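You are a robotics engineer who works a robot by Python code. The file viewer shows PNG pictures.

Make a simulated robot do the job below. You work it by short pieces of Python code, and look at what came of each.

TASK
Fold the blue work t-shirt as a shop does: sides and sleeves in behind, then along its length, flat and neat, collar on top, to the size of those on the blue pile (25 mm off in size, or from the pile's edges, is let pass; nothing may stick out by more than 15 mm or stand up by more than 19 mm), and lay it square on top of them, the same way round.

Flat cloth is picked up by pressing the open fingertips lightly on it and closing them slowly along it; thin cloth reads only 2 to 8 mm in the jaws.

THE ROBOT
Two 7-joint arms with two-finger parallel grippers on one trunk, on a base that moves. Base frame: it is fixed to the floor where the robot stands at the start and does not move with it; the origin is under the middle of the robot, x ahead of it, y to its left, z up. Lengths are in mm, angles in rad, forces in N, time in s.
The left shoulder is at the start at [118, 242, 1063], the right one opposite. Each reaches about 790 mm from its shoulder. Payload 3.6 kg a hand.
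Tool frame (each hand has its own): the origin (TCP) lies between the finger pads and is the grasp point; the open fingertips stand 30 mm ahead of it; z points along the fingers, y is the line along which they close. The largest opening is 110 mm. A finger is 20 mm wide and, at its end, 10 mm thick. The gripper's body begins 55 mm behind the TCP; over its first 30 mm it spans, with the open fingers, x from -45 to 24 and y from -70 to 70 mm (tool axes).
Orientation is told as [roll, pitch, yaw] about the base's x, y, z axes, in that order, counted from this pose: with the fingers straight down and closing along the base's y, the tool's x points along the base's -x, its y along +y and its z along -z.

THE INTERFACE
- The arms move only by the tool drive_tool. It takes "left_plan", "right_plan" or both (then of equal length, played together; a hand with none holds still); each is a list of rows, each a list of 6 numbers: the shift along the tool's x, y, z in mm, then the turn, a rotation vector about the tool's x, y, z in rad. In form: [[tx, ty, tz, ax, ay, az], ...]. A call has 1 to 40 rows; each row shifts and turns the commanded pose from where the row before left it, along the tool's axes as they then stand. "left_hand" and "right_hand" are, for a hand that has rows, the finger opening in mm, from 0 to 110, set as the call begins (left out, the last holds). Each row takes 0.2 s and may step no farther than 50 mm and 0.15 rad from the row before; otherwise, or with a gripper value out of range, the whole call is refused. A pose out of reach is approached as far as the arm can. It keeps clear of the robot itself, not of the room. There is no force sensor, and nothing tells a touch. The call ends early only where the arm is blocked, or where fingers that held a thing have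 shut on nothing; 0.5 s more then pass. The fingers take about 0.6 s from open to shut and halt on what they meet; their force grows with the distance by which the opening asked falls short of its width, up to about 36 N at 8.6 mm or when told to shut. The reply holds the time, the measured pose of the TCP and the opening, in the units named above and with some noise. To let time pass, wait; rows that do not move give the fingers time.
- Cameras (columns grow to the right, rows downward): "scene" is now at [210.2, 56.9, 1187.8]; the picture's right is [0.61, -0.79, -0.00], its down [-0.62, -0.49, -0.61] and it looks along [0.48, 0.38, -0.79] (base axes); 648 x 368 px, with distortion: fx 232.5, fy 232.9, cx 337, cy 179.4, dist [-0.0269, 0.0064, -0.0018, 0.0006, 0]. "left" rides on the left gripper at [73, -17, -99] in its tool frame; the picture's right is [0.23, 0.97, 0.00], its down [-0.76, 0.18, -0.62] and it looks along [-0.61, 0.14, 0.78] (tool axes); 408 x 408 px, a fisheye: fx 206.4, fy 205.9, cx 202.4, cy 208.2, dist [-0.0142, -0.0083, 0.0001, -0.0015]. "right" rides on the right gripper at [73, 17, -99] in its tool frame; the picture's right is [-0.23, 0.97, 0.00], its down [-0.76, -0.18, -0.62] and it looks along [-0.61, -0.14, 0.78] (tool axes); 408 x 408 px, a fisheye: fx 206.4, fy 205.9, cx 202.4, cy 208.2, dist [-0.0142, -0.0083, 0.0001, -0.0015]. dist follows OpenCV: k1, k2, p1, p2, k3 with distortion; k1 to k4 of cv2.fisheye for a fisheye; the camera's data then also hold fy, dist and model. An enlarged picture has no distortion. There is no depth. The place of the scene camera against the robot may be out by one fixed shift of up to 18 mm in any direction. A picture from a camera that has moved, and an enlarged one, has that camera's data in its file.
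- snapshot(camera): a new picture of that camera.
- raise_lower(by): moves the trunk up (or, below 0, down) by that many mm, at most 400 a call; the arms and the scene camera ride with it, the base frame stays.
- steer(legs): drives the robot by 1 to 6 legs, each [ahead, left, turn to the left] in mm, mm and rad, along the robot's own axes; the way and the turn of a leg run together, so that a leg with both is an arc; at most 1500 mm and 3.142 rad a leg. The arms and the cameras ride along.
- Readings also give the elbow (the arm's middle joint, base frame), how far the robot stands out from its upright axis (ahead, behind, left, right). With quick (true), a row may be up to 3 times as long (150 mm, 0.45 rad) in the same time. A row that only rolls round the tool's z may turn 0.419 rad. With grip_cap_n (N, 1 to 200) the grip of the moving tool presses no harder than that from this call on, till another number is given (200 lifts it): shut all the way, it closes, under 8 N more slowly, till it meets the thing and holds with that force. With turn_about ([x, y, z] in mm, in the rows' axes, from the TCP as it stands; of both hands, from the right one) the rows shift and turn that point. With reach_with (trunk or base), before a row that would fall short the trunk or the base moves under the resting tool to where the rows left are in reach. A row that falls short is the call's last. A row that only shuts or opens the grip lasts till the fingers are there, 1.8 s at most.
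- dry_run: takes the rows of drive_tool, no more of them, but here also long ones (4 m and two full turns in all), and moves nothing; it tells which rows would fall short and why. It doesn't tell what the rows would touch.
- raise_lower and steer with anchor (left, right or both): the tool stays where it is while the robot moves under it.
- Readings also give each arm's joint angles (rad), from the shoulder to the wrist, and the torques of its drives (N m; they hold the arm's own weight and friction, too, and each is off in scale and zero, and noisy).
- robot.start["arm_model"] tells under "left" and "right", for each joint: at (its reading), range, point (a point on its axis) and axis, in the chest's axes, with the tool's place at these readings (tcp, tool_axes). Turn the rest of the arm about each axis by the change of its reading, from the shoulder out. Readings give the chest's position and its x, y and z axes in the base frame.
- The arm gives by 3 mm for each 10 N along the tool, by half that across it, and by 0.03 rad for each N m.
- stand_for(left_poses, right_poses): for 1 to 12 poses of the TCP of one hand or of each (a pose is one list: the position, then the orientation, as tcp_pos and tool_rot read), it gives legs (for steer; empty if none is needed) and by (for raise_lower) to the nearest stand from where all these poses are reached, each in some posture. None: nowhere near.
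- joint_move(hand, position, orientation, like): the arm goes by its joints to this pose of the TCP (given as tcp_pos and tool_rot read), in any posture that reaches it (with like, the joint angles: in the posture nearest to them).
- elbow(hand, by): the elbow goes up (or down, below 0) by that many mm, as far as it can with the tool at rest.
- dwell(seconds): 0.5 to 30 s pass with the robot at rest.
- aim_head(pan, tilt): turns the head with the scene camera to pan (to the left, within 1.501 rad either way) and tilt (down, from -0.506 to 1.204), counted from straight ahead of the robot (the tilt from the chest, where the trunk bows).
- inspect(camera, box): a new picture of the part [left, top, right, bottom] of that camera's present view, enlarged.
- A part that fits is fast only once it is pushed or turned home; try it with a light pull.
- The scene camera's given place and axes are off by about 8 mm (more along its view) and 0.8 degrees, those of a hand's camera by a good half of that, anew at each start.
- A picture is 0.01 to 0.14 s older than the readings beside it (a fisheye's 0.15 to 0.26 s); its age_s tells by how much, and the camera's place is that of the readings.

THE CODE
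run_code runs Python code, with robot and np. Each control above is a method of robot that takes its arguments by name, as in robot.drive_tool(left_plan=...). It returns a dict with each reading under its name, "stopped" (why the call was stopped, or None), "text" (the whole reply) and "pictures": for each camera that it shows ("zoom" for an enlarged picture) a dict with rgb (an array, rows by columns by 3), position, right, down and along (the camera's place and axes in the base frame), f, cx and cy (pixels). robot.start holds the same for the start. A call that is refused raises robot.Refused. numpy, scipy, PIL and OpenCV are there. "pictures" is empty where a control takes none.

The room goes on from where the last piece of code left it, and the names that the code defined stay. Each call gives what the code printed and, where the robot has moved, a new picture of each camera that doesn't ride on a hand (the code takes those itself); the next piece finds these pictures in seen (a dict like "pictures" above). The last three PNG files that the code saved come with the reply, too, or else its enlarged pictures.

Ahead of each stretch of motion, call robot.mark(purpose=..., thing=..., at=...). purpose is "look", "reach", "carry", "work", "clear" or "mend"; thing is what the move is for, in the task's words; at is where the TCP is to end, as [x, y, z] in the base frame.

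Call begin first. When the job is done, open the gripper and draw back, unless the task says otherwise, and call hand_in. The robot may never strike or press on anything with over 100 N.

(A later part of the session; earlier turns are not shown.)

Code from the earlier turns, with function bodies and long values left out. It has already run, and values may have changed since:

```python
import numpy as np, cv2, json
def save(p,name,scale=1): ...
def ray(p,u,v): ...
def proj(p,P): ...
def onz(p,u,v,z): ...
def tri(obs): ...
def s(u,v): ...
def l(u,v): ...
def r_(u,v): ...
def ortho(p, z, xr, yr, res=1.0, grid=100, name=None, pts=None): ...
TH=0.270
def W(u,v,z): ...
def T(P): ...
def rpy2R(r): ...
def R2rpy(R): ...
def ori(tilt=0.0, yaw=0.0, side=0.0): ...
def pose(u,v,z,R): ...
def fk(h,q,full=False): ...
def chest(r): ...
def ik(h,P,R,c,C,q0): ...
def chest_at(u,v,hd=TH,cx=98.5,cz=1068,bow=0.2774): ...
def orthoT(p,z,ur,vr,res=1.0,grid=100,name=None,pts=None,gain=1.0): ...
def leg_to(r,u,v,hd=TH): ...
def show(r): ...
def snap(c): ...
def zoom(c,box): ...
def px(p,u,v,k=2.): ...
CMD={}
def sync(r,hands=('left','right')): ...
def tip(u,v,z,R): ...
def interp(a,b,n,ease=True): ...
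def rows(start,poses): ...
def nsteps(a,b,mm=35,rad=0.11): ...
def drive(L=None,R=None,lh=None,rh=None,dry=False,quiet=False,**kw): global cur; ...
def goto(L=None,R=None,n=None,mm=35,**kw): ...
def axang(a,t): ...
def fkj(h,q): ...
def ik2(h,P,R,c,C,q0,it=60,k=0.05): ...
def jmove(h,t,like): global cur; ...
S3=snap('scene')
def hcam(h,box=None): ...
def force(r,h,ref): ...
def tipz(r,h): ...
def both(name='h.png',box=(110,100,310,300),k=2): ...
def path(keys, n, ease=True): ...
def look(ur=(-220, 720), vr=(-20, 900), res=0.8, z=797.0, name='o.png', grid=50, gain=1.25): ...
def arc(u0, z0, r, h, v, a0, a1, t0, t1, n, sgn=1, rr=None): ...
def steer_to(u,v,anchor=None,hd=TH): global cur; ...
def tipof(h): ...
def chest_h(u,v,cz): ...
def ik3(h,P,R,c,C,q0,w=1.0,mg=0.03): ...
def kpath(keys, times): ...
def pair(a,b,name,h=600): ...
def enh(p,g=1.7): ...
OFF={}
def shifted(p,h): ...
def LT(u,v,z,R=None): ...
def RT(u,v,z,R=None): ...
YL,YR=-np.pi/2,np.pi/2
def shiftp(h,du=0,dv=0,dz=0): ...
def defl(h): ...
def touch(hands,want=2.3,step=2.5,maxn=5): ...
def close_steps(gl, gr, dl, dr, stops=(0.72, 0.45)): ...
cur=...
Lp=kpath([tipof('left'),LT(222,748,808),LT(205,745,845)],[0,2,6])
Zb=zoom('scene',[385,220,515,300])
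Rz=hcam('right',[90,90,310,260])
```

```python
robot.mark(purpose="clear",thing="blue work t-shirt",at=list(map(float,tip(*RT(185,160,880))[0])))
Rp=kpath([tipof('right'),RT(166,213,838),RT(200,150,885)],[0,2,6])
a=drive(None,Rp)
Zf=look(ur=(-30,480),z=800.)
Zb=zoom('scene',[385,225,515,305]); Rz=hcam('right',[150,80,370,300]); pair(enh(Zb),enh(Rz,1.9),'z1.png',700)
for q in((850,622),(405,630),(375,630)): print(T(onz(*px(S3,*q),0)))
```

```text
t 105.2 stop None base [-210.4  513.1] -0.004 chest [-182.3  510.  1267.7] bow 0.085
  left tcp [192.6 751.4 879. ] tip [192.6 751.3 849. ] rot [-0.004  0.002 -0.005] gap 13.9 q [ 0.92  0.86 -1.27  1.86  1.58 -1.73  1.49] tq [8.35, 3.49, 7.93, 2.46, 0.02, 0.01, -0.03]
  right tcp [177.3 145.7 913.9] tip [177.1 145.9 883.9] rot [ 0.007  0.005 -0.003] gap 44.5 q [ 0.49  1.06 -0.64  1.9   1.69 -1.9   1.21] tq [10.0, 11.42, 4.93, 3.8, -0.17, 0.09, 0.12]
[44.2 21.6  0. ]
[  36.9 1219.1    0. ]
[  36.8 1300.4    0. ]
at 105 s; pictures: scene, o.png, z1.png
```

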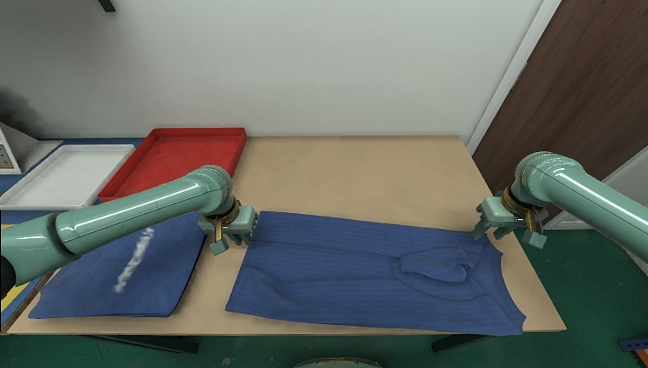

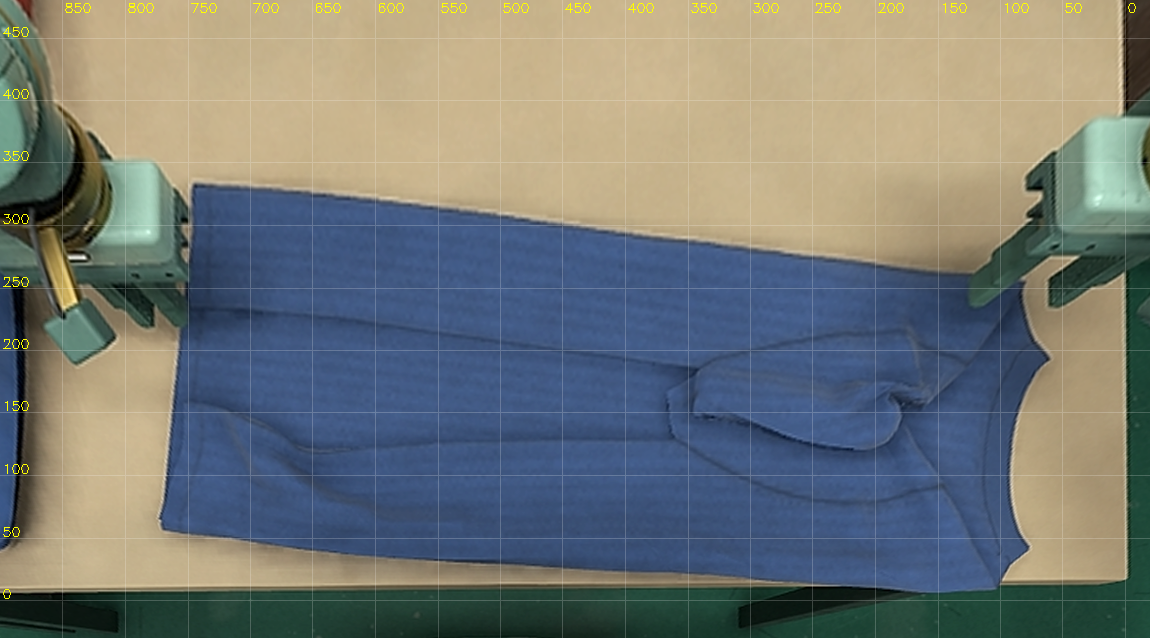

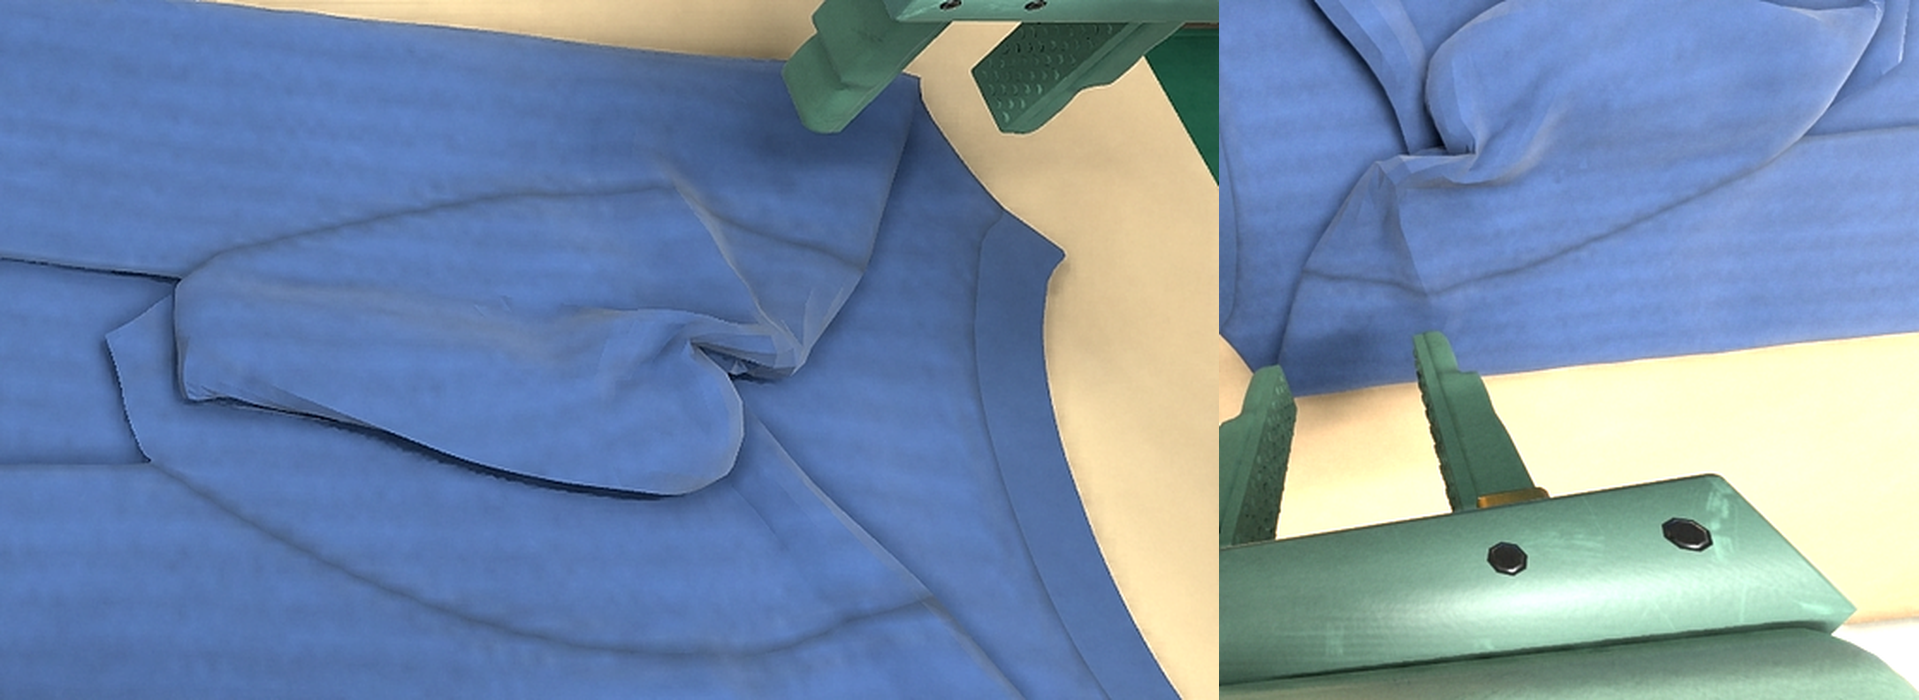

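```python
def capsules(h,q,c,C):
    P,R,J,pts=fkj(h,q); w=lambda x:c+C@x
    E,Wr,Tp=w(pts[3]),w(pts[5]),w(P); Rw=C@R; S_=w(pts[1])
    return [(S_,E,55),(E,Wr,42),(Wr,Tp-70*Rw[:,2],48),(Tp-75*Rw[:,2]-45*Rw[:,1],Tp-75*Rw[:,2]+45*Rw[:,1],38),(Tp+Rw@np.array([30,0,-130]),Tp+Rw@np.array([75,0,-105]),25),(Tp-55*Rw[:,2],Tp+25*Rw[:,2],16)]
def clear(ql,qr,c,C):
    t=np.linspace(0,1,14)[:,None]; m=1e9
    for a0,a1,ra in capsules('left',ql,c,C):
        for b0,b1,rb in capsules('right',qr,c,C):
            A=a0+(a1-a0)*t; B=b0+(b1-b0)*t; m=min(m,np.linalg.norm(A[:,None]-B[None],axis=2).min()-ra-rb)
    return m
QL=np.array([1.1,.7,-1.35,1.5,1.6,-1.6,1.2]); QR=np.array([.9,.8,-1.1,1.6,1.6,-1.7,1.2])
def test(name,L,R,ub,vb,cz,hd=TH):
    bow=np.interp(cz,[1068,1268,1400],[0.278,0.085,0.03]); cx=np.interp(cz,[1068,1268,1400],[98.5,30,12]); c,C=chest_at(ub,vb,hd=hd,cx=cx,cz=cz,bow=bow)
    o=[]
    for h,t,q0 in(('left',L,QL),('right',R,QR)):
        q,e,el,mg=ik3(h,*tip(*t),c,C,q0); 
        if e<1: 
            q2,e2,el2,mg2=ik2(h,*tip(*t),c,C,q,it=30)
            if e2<1: q,mg=q2,mg2
        o.append((q,e,mg))
    print(f'{name} base({ub},{vb},{cz},{hd-TH:.1f}) L e{o[0][1]:.0f} m{o[0][2]:.2f} q4 {o[0][0][3]:.1f} | R e{o[1][1]:.0f} m{o[1][2]:.2f} q4 {o[1][0][3]:.1f} | clear {clear(o[0][0],o[1][0],c,C):.0f}')
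K={'K1':(LT(135,205,808,ori(0,YL,-.5)),RT(228,165,805,ori(0,YR,.5))),'K1b':(LT(45,165,805,ori(0,YL,-.5)),RT(288,165,805,ori(0,YR,.5))),
'K2':(LT(65,120,803),RT(280,115,803)),'K2b':(LT(70,300,1010,ori(0,0,-.2)),RT(285,295,1010,ori(0,0,-.2)))}
for cz in(1268,1200):
  for vb in(250,320):
    for k,(L,R) in K.items(): test(k,L,R,-235,vb,cz)
K={'K3':(LT(75,430,1110,ori(0,0,-.4)),RT(290,425,1110,ori(0,0,-.4))),'K4':(LT(80,745,820,ori(0,0,-.8)),RT(295,735,820,ori(0,0,-.8))),'K5':(LT(80,745,810),RT(295,735,810))}
for cz in(1268,1200):
  for vb in(750,900,1000):
    for k,(L,R) in K.items(): test(k,L,R,-235,vb,cz)
for vb in(1100,1200,1300): test('K6',LT(60,1195,835),RT(275,1195,835),-270,vb,1200)
```

```text
K1 base(-235,250,1268,0.0) L e0 m0.79 q4 1.7 | R e0 m0.94 q4 1.5 | clear 67
K1b base(-235,250,1268,0.0) L e0 m0.65 q4 1.9 | R e0 m0.79 q4 1.2 | clear 105
K2 base(-235,250,1268,0.0) L e0 m0.24 q4 1.4 | R e0 m0.78 q4 1.3 | clear 58
K2b base(-235,250,1268,0.0) L e0 m0.16 q4 2.4 | R e0 m0.25 q4 1.0 | clear 58
K1 base(-235,320,1268,0.0) L e0 m0.58 q4 1.5 | R e0 m1.00 q4 1.5 | clear 67
K1b base(-235,320,1268,0.0) L e0 m0.50 q4 1.7 | R e0 m0.91 q4 1.2 | clear 105
K2 base(-235,320,1268,0.0) L e9 m0.03 q4 1.1 | R e0 m0.94 q4 1.3 | clear 58
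K2b base(-235,320,1268,0.0) L e0 m0.32 q4 2.2 | R e0 m0.49 q4 1.3 | clear 58
K1 base(-235,250,1200,0.0) L e0 m0.57 q4 1.9 | R e0 m0.73 q4 1.8 | clear 67
K1b base(-235,250,1200,0.0) L e0 m0.42 q4 2.1 | R e0 m0.92 q4 1.5 | clear 105
K2 base(-235,250,1200,0.0) L e0 m0.23 q4 1.6 | R e0 m0.91 q4 1.6 | clear 58
K2b base(-235,250,1200,0.0) L e0 m0.08 q4 2.4 | R e0 m0.29 q4 1.1 | clear 58
K1 base(-235,320,1200,0.0) L e0 m0.62 q4 1.8 | R e0 m0.72 q4 1.8 | clear 67
K1b base(-235,320,1200,0.0) L e0 m0.50 q4 1.9 | R e0 m0.98 q4 1.5 | clear 105
K2 base(-235,320,1200,0.0) L e5 m0.03 q4 1.3 | R e0 m0.90 q4 1.6 | clear 59
K2b base(-235,320,1200,0.0) L e0 m0.25 q4 2.3 | R e0 m0.48 q4 1.4 | clear 58
K3 base(-235,750,1268,0.0) L e32 m0.03 q4 1.4 | R e0 m0.57 q4 1.6 | clear 56
K4 base(-235,750,1268,0.0) L e0 m0.60 q4 1.9 | R e49 m0.03 q4 0.5 | clear 34
K5 base(-235,750,1268,0.0) L e0 m0.64 q4 1.8 | R e0 m0.42 q4 0.9 | clear 59
K3 base(-235,900,1268,0.0) L e152 m0.03 q4 1.4 | R e0 m0.57 q4 1.5 | clear 78
K4 base(-235,900,1268,0.0) L e0 m0.60 q4 1.6 | R e0 m0.28 q4 0.6 | clear 57
K5 base(-235,900,1268,0.0) L e0 m0.15 q4 1.2 | R e0 m0.82 q4 1.2 | clear 55
K3 base(-235,1000,1268,0.0) L e238 m0.03 q4 1.4 | R e0 m0.60 q4 1.3 | clear 83
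K4 base(-235,1000,1268,0.0) L e0 m0.30 q4 1.3 | R e0 m0.62 q4 0.9 | clear 57
K5 base(-235,1000,1268,0.0) L e49 m0.03 q4 1.1 | R e0 m1.02 q4 1.3 | clear 77
K3 base(-235,750,1200,0.0) L e32 m0.03 q4 1.4 | R e0 m0.36 q4 1.7 | clear 34
K4 base(-235,750,1200,0.0) L e0 m0.33 q4 2.2 | R e22 m0.03 q4 0.6 | clear 46
K5 base(-235,750,1200,0.0) L e0 m0.51 q4 2.0 | R e0 m0.55 q4 1.3 | clear 59
K3 base(-235,900,1200,0.0) L e153 m0.03 q4 1.4 | R e0 m0.48 q4 1.5 | clear 56
K4 base(-235,900,1200,0.0) L e0 m0.61 q4 1.9 | R e0 m0.45 q4 1.1 | clear 57
K5 base(-235,900,1200,0.0) L e0 m0.16 q4 1.5 | R e0 m0.96 q4 1.5 | clear 59
K3 base(-235,1000,1200,0.0) L e239 m0.03 q4 1.4 | R e0 m0.46 q4 1.3 | clear 64
K4 base(-235,1000,1200,0.0) L e0 m0.32 q4 1.6 | R e0 m0.59 q4 1.3 | clear 57
K5 base(-235,1000,1200,0.0) L e45 m0.03 q4 1.3 | R e0 m0.95 q4 1.6 | clear 70
K6 base(-270,1100,1200,0.0) L e0 m0.28 q4 2.2 | R e0 m0.15 q4 0.8 | clear 57
K6 base(-270,1200,1200,0.0) L e0 m0.50 q4 2.0 | R e0 m0.51 q4 1.2 | clear 57
K6 base(-270,1300,1200,0.0) L e0 m0.31 q4 1.7 | R e0 m0.80 q4 1.4 | clear 57
at 105 s; pictures: none, as the robot has not moved
```

```python
robot.mark(purpose="mend",thing="kinked far sleeve of the blue work t-shirt",at=list(map(float,tip(*LT(135,205,808,ori(0,YL,-.5)))[0])))
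steer_to(-250,280,'right')
Zf=look(ur=(-30,420),vr=(20,800),z=800.)
Zb=zoom('scene',[300,215,440,305]); orthoT(Zb,812.,(0,290),(40,380),0.3,grid=20,name='o2.png',gain=1.7)
```

```text
t 110.6 stop None base [-251.8  276.6] 0.008 chest [-221.9  276.4 1267.7] bow 0.085
  left tcp [151.5 519.9 878.8] tip [151.4 519.8 848.8] rot [-0.003  0.002  0.002] gap 13.9 q [ 0.92  0.86 -1.27  1.86  1.58 -1.72  1.48] tq [8.26, 3.93, 7.93, 2.59, 0.03, 0.04, -0.05]
  right tcp [177.1 146.5 913.8] tip [177.1 146.6 883.8] rot [0.005 0.    0.004] gap 44.5 q [ 0.82  0.47 -1.    1.77  1.66 -2.22  1.79] tq [14.92, 0.65, 4.35, 4.64, -0.03, 0.02, 0.09]
at 111 s; pictures: scene, o.png, o2.png
```

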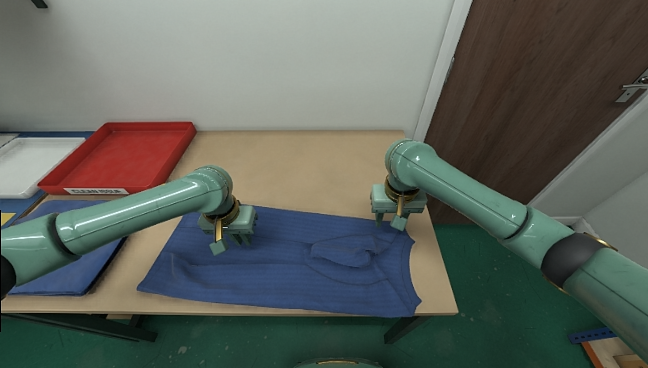

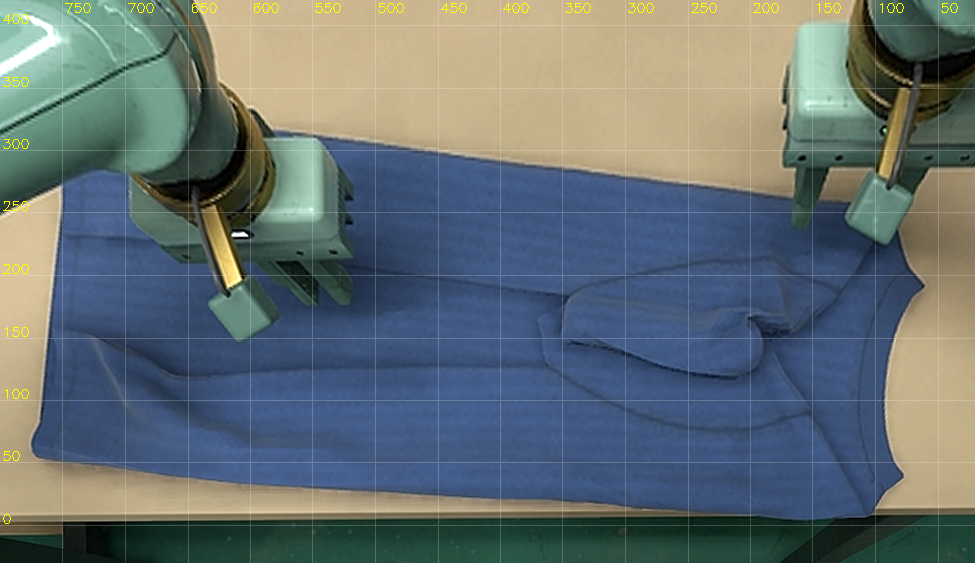

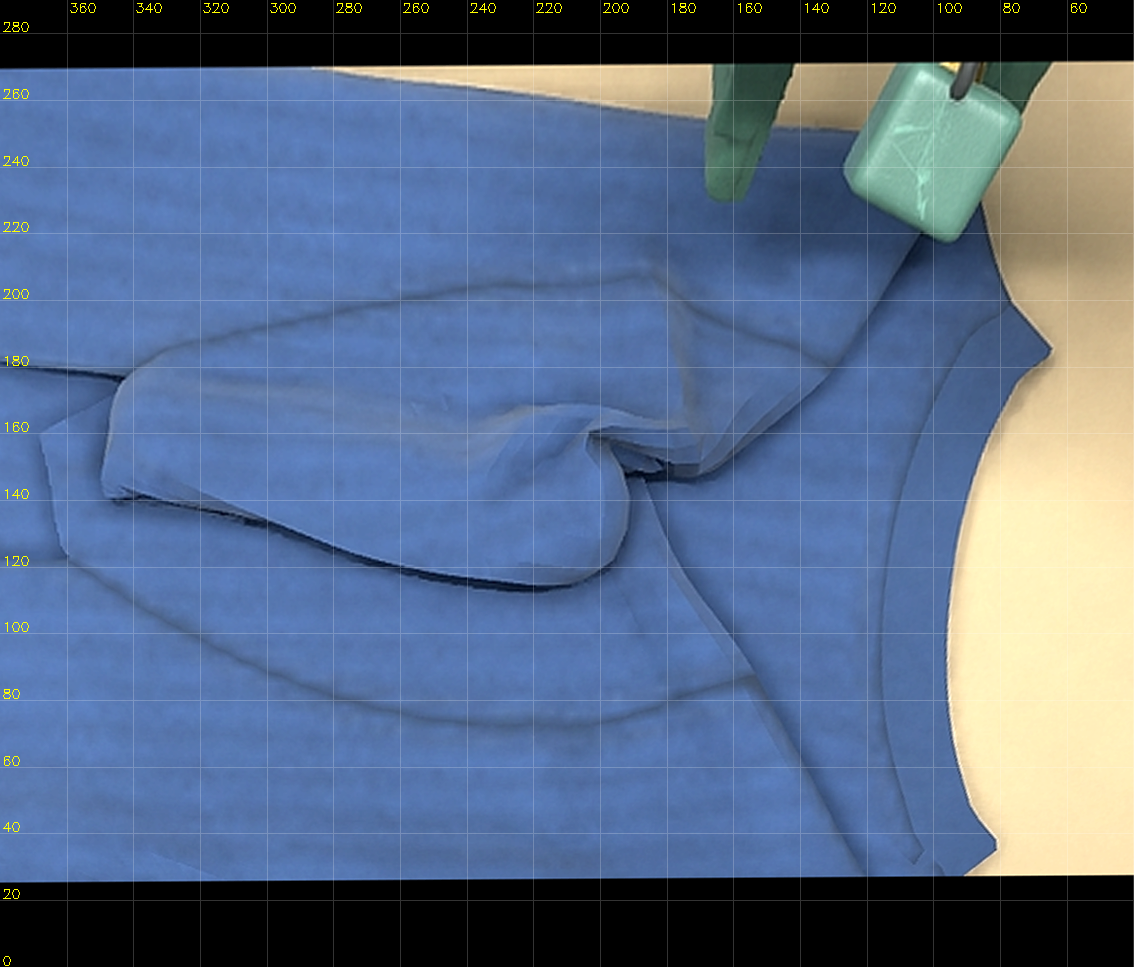

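```python
RL=ori(0,YL,-.5); RR=ori(0,YR,.5)
ts=[0,13,17]
Lp=kpath([tipof('left'),LT(133,222,850,ori(0,YL,-.48)),LT(132,203,815,RL)],ts)
Rp=kpath([tipof('right'),RT(224,150,845,ori(0,YR,.48)),RT(225,159,811,RR)],ts)
d=drive(Lp,Rp,dry=True)
def touch(wants,step=2.0,maxn=6,tol=0.9):
    for i in range(maxn):
        dz={}
        for h,want in wants.items():
            d=defl(h)
            if d<0.9: dz[h]=-max(step,want*0.8)
            elif abs(d-want)>tol: dz[h]=d-want
        if not dz: break
        drive([shiftp('left',dz=dz['left'])] if 'left' in dz else None,[shiftp('right',dz=dz['right'])] if 'right' in dz else None,quiet=True)
    print({h:(round(float(tipz(cur,h)-OFF[h][2]),1),round(float(defl(h)),1)) for h in wants},i)
if 'every row' in d['text']:
    a=drive(Lp,Rp,lh=0,rh=14)
    print(defl('left'),defl('right'))
    a=goto(tip(*LT(132,203,810.5,RL)),tip(*RT(225,159,805,RR)),n=1,quiet=True)
    touch({'left':1.5,'right':3.5})
    Zb=zoom('scene',[290,195,450,315]); save({'rgb':enh(Zb)},'z1.png',1.8); both()
```

```text
every row is in reach
t 114.5 stop None base [-251.7  276.7] 0.008 chest [-221.9  276.  1267.4] bow 0.085
  left tcp [119.5 222.8 844.3] tip [119.4 208.6 817.9] rot [-0.002 -0.495 -1.572] gap 0.0 q [ 0.84  0.28 -1.38  1.61  1.31 -1.24 -0.02] tq [8.18, -2.69, 6.66, 4.45, 0.07, 0.47, 0.0]
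  right tcp [202.5 139.7 834.8] tip [202.4 154.  808.5] rot [ 0.003 -0.499  1.569] gap 13.4 q [ 0.56  0.48 -0.72  1.48  1.55 -1.57 -0.59] tq [13.5, 4.07, 3.82, 6.33, 0.26, 0.34, 0.12]
0.472523143288754 -0.527476856711246
{'left': (809.6, 1.2), 'right': (805.4, 2.9)} 1
at 116 s; pictures: scene, z1.png, h.png
```

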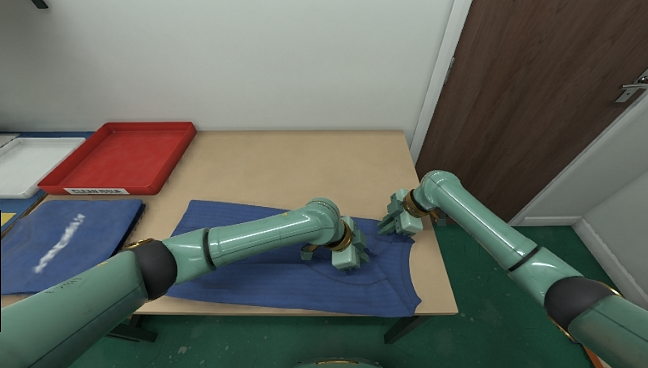

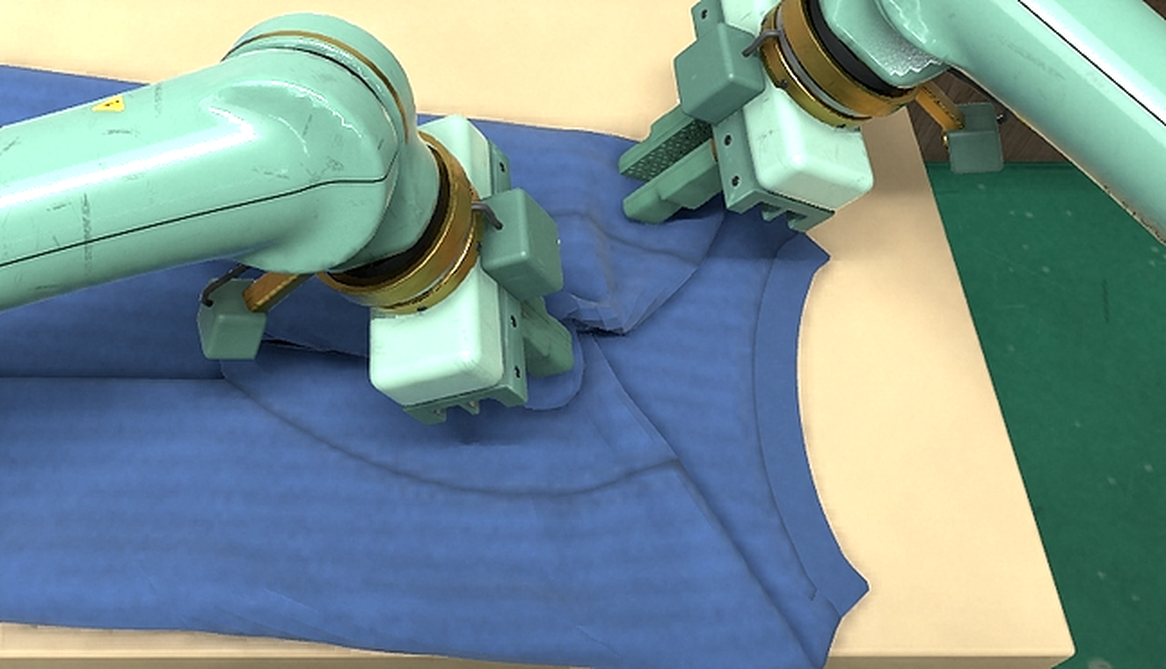

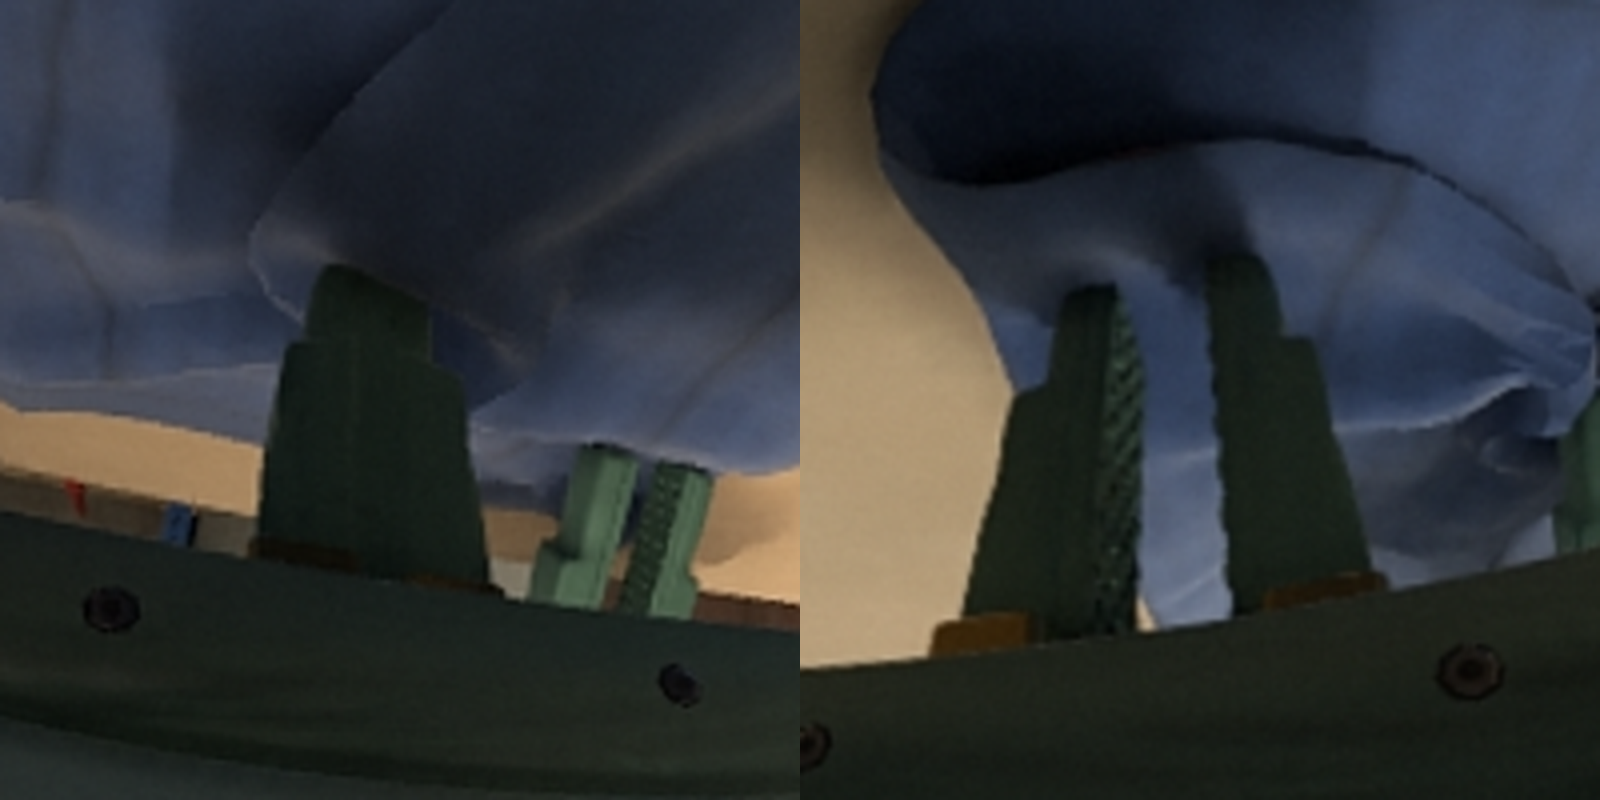

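```python
a=goto(shiftp('left',0,8),shiftp('right',30,3),n=4)
Zb=zoom('scene',[290,195,450,325]); save({'rgb':enh(Zb)},'z1.png',1.8); both(box=(60,50,360,350),k=1)
```

```text
t 117.2 stop None base [-251.7  276.7] 0.008 chest [-222.9  276.2 1267.4] bow 0.084
  left tcp [118.7 230.8 838.3] tip [118.7 216.5 812. ] rot [ 0.002 -0.499 -1.572] gap 0.0 q [ 0.83  0.3  -1.38  1.61  1.3  -1.22 -0.05] tq [7.79, -2.08, 5.56, 3.64, 0.21, -0.01, -0.02]
  right tcp [231.1 143.6 829.4] tip [231.  158.  803.1] rot [ 0.003 -0.503  1.571] gap 13.4 q [ 0.64  0.41 -0.72  1.31  1.56 -1.56 -0.67] tq [12.67, 5.05, 2.82, 3.54, -1.18, 0.19, 0.06]
at 120 s; pictures: scene, z1.png, h.png
```

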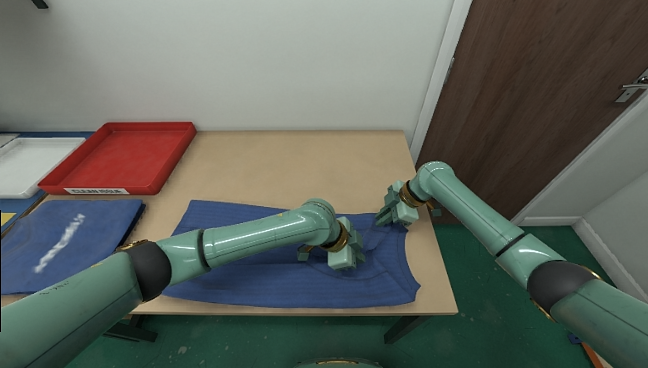

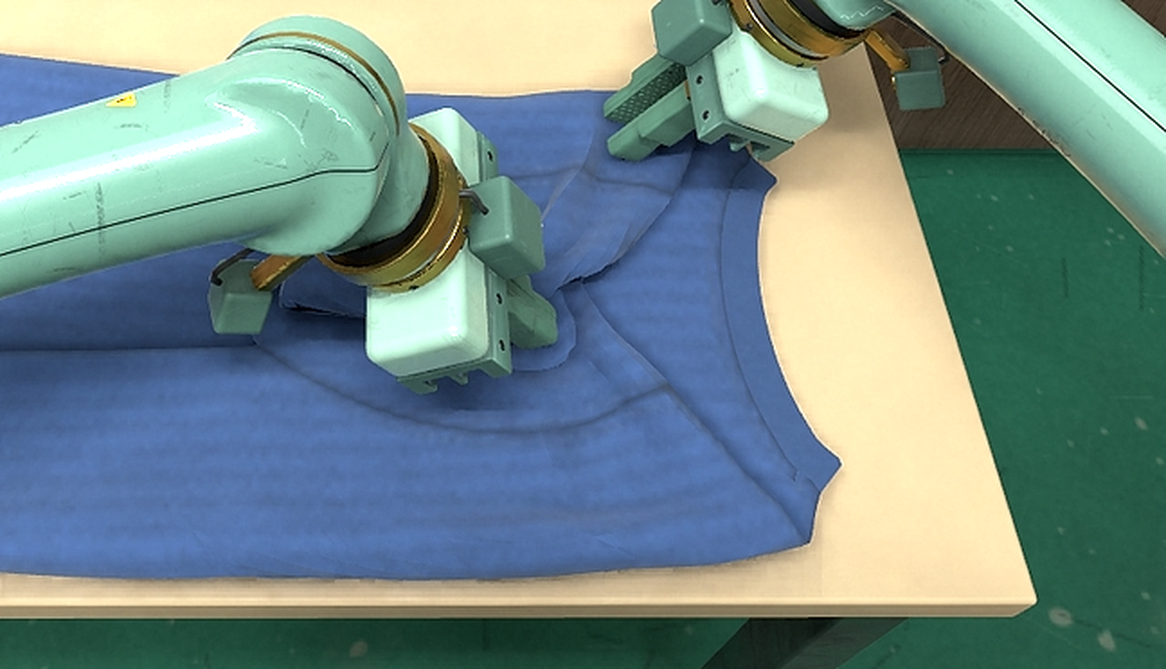

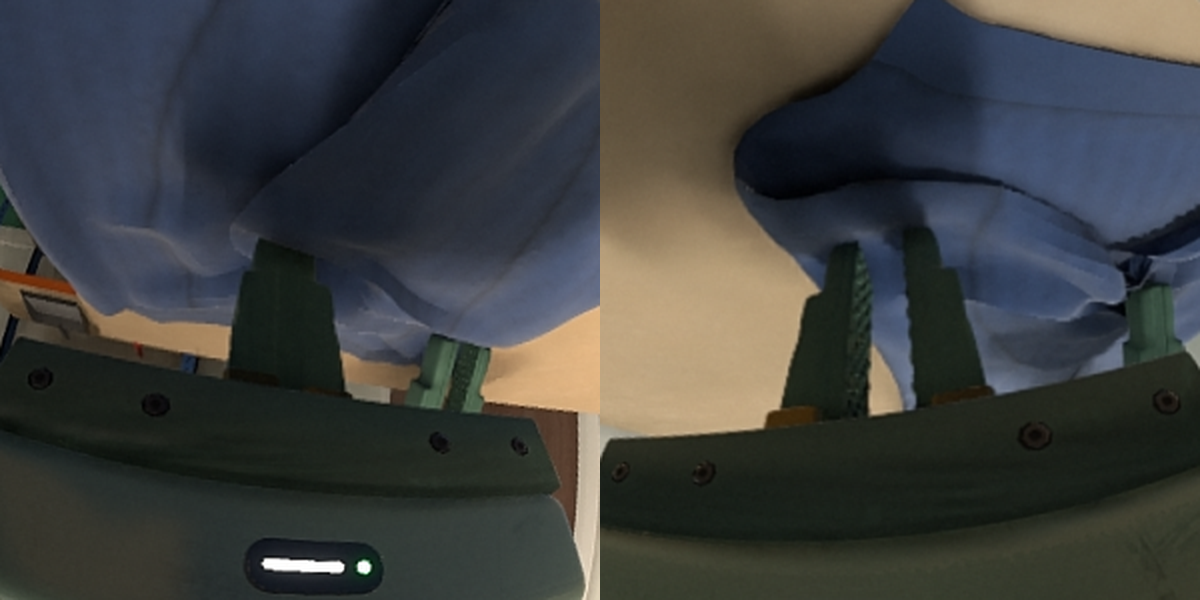

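```python
a=goto(shiftp('left',0,9),shiftp('right',28,3),n=4)
Zb=zoom('scene',[290,195,450,325]); save({'rgb':enh(Zb)},'z1.png',1.8); both(box=(60,50,360,350),k=1)
Zf=look(ur=(-30,420),vr=(20,800),z=802.)
```

```text
t 120.8 stop None base [-251.7  276.7] 0.008 chest [-222.5  276.2 1267.4] bow 0.085
  left tcp [118.9 239.4 838.4] tip [118.8 225.1 812. ] rot [ 0.    -0.497 -1.572] gap 0.0 q [ 0.82  0.33 -1.37  1.62  1.31 -1.22 -0.06] tq [8.65, -2.76, 6.94, 4.09, 0.15, 0.36, -0.01]
  right tcp [260.  145.9 829.6] tip [260.  160.3 803.3] rot [ 0.002 -0.501  1.571] gap 13.4 q [ 0.72  0.35 -0.71  1.15  1.56 -1.56 -0.74] tq [13.47, 2.71, 2.17, 3.45, -0.83, 0.16, 0.08]
at 121 s; pictures: scene, z1.png, h.png, o.png
```

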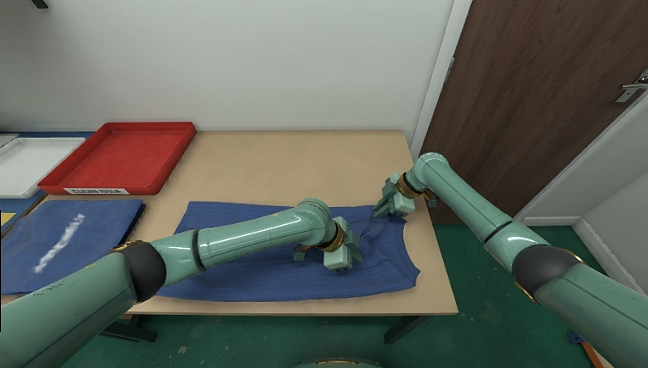

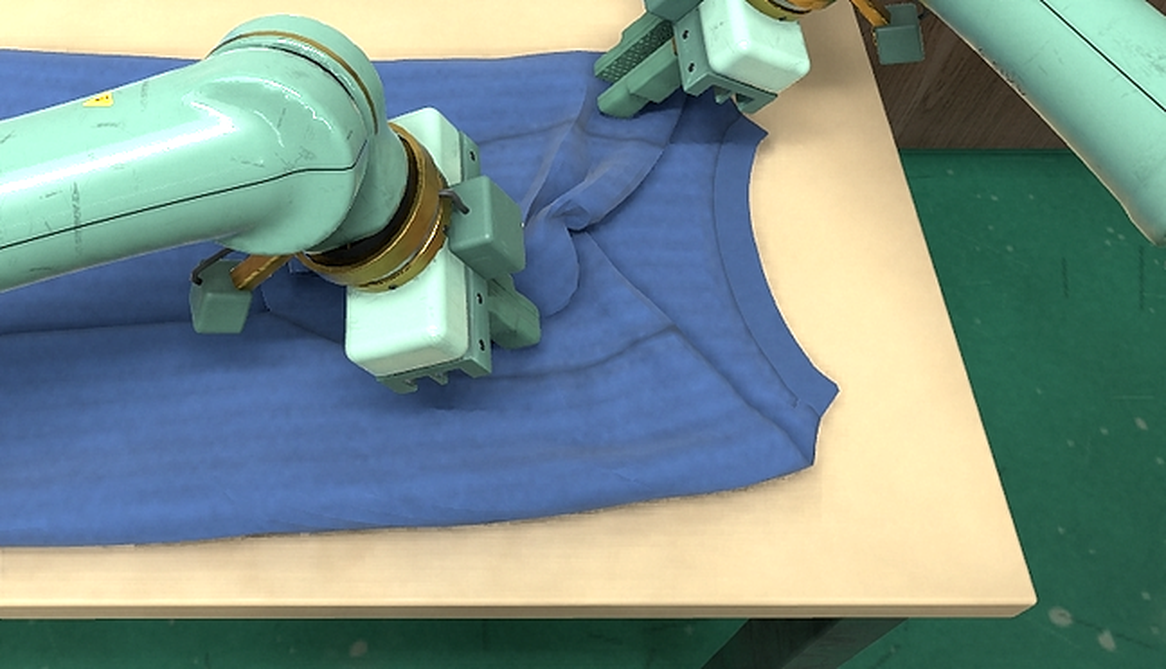

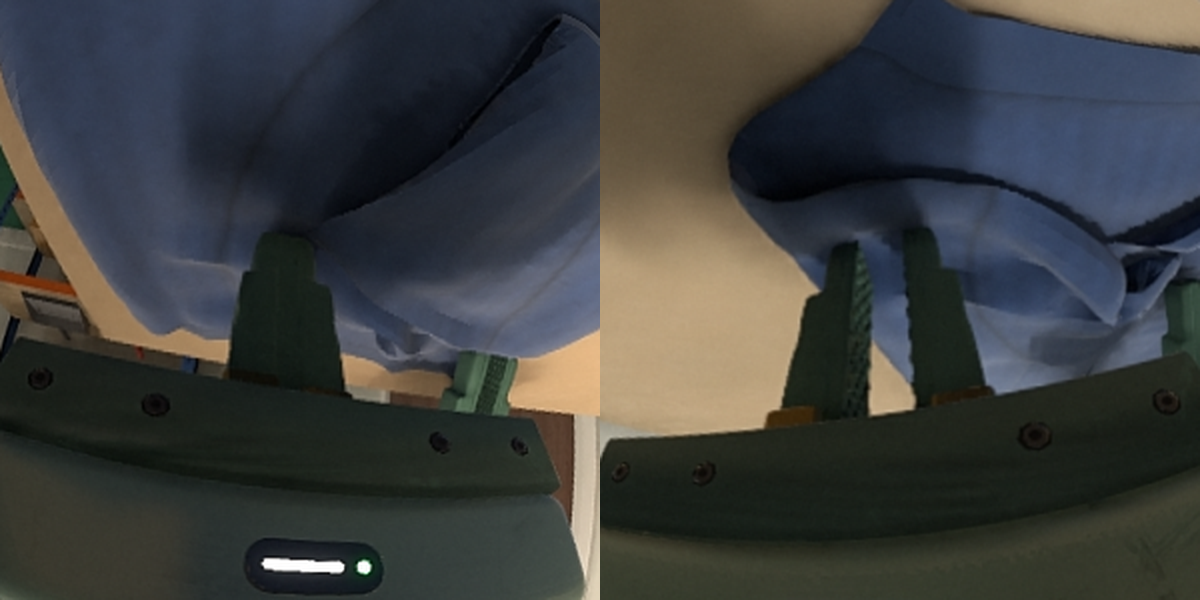

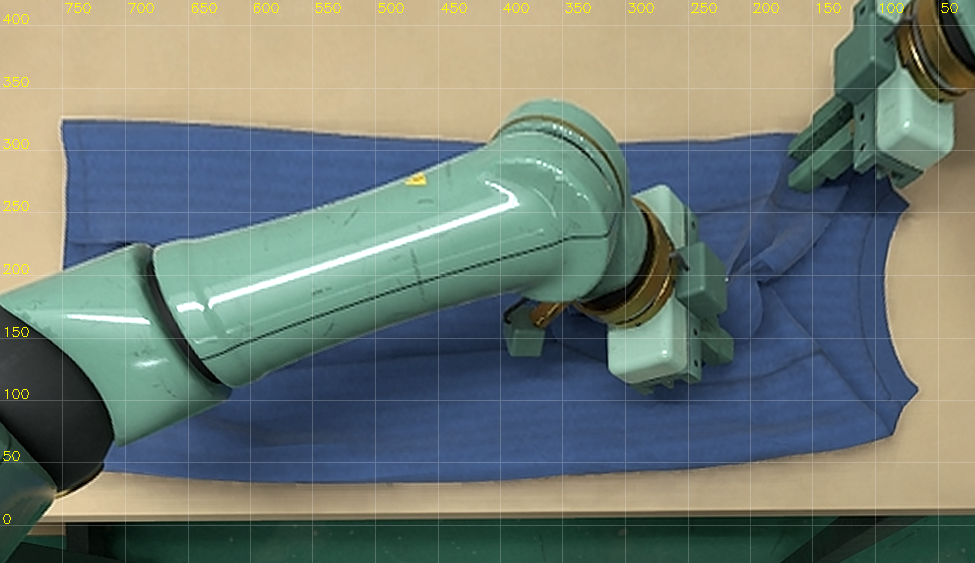

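```python
robot.mark(purpose="mend",thing="near fold at the collar end of the blue work t-shirt",at=list(map(float,tip(*LT(64,150,806,RL))[0])))
Lp=kpath([tipof('left'),LT(128,212,826,RL),LT(117,152,824,RL),LT(116,146,806,RL)],[0,2,5,8])
a=drive(Lp,None,quiet=True); touch({'left':1.6})
a=goto(shiftp('left',-28,2),None,n=4)
Zb=zoom('scene',[290,195,450,325]); save({'rgb':enh(Zb)},'z1.png',1.8); both(box=(60,50,360,350),k=1)
Zf=look(ur=(-30,420),vr=(20,800),z=802.)
```

```text
{'left': (803.3, 1.3)} 2
t 124.8 stop None base [-251.7  276.7] 0.008 chest [-222.6  276.2 1267.4] bow 0.085
  left tcp [ 75.7 167.3 831.9] tip [ 75.9 152.9 805.6] rot [ 0.009 -0.499 -1.576] gap 0.0 q [ 0.78  0.15 -1.44  1.57  1.16 -1.24  0.12] tq [6.51, -4.4, 4.64, 4.39, 0.32, 0.17, 0.03]
  right tcp [260.6 145.9 829.3] tip [260.6 160.3 803. ] rot [ 0.    -0.504  1.573] gap 13.4 q [ 0.72  0.34 -0.71  1.15  1.56 -1.56 -0.75] tq [13.47, 3.58, 2.33, 3.99, -0.64, 0.14, 0.09]
at 129 s; pictures: scene, z1.png, h.png, o.png
```

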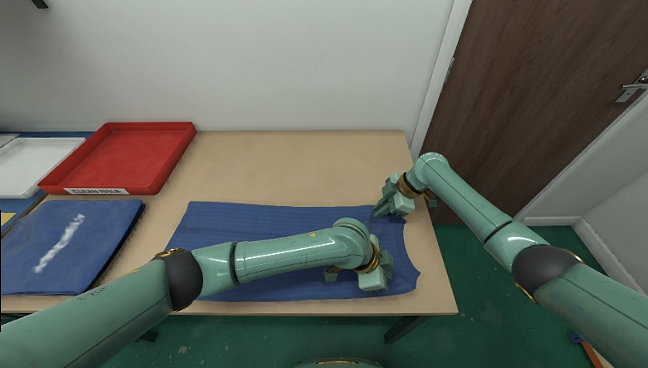

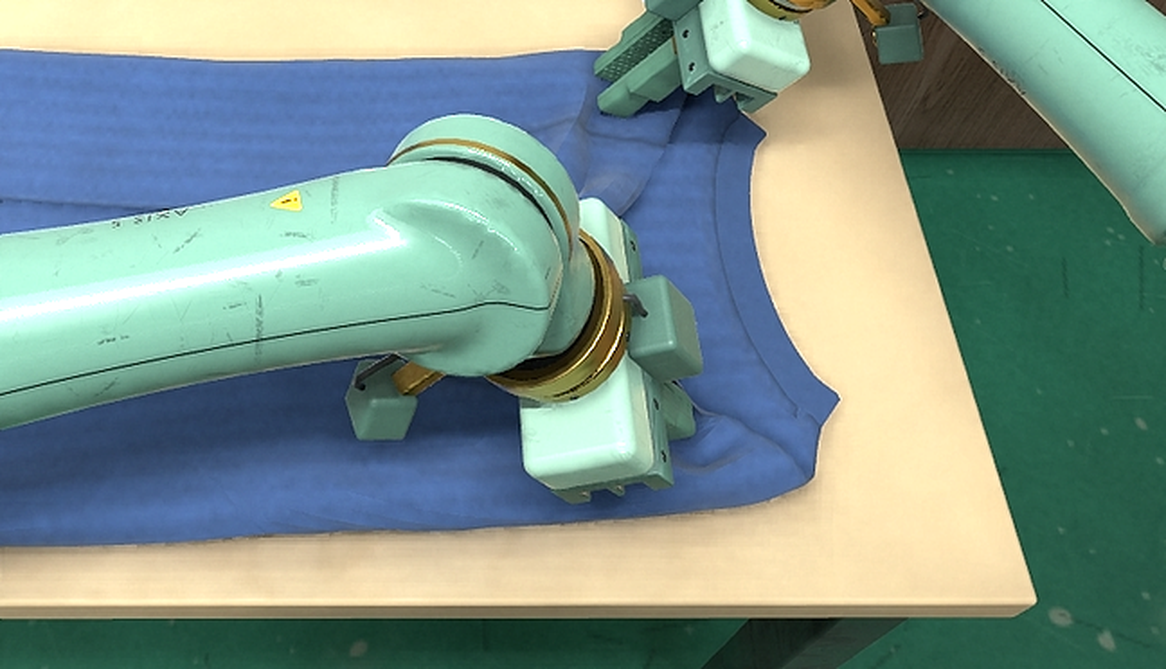

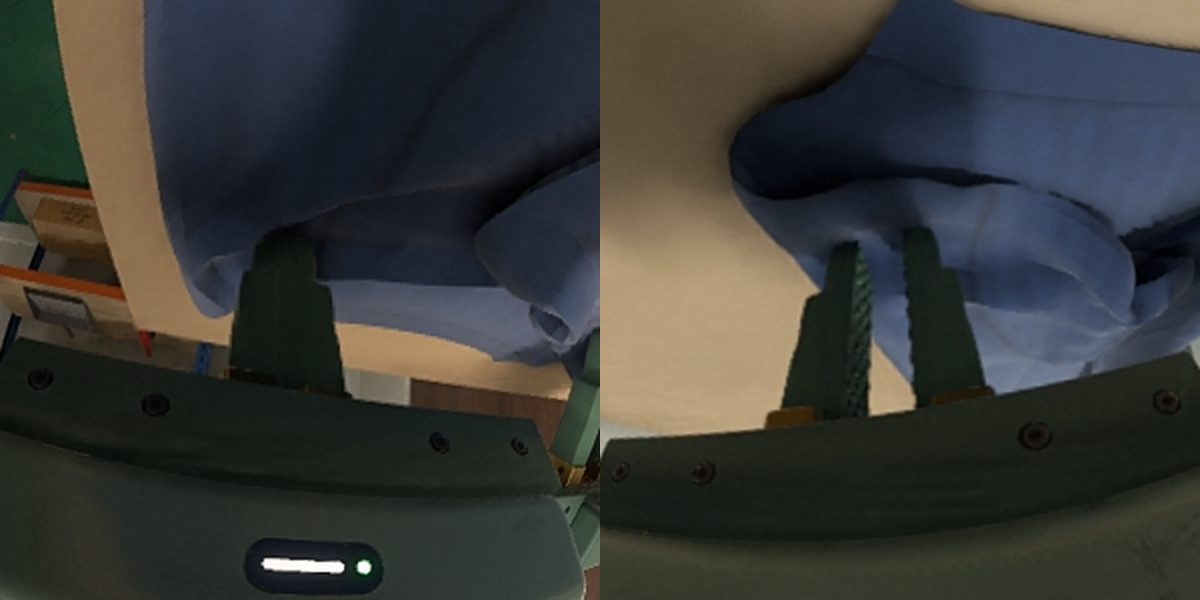

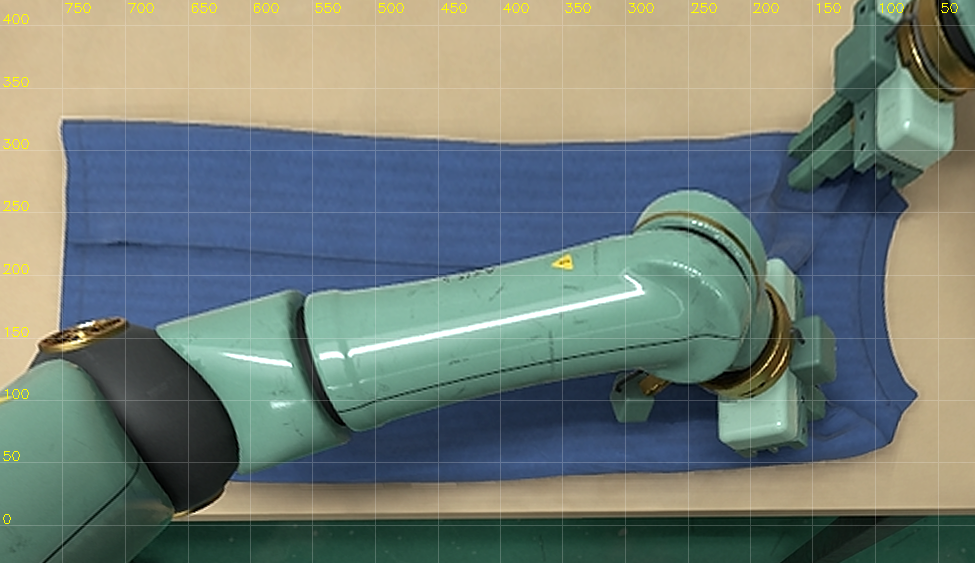

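```python
a=goto(shiftp('left',-24,2),None,n=4)
Zb=zoom('scene',[290,195,450,325]); save({'rgb':enh(Zb)},'z1.png',1.8); both(box=(60,50,360,350),k=1)
Zf=look(ur=(-30,420),vr=(20,800),z=802.)
```

```text
t 132.9 stop None base [-251.7  276.7] 0.008 chest [-222.6  276.2 1267.4] bow 0.085
  left tcp [ 51.3 169.3 831.8] tip [ 51.5 155.  805.4] rot [ 0.009 -0.497 -1.576] gap 0.0 q [ 0.75  0.17 -1.46  1.65  1.1  -1.27  0.19] tq [6.1, -5.52, 4.64, 4.44, 0.35, 0.26, 0.01]
  right tcp [260.6 145.9 829.2] tip [260.6 160.3 802.9] rot [ 0.    -0.504  1.571] gap 13.4 q [ 0.72  0.34 -0.71  1.15  1.56 -1.56 -0.75] tq [13.29, 3.34, 2.36, 3.9, -0.69, 0.12, 0.11]
at 137 s; pictures: scene, z1.png, h.png, o.png
```

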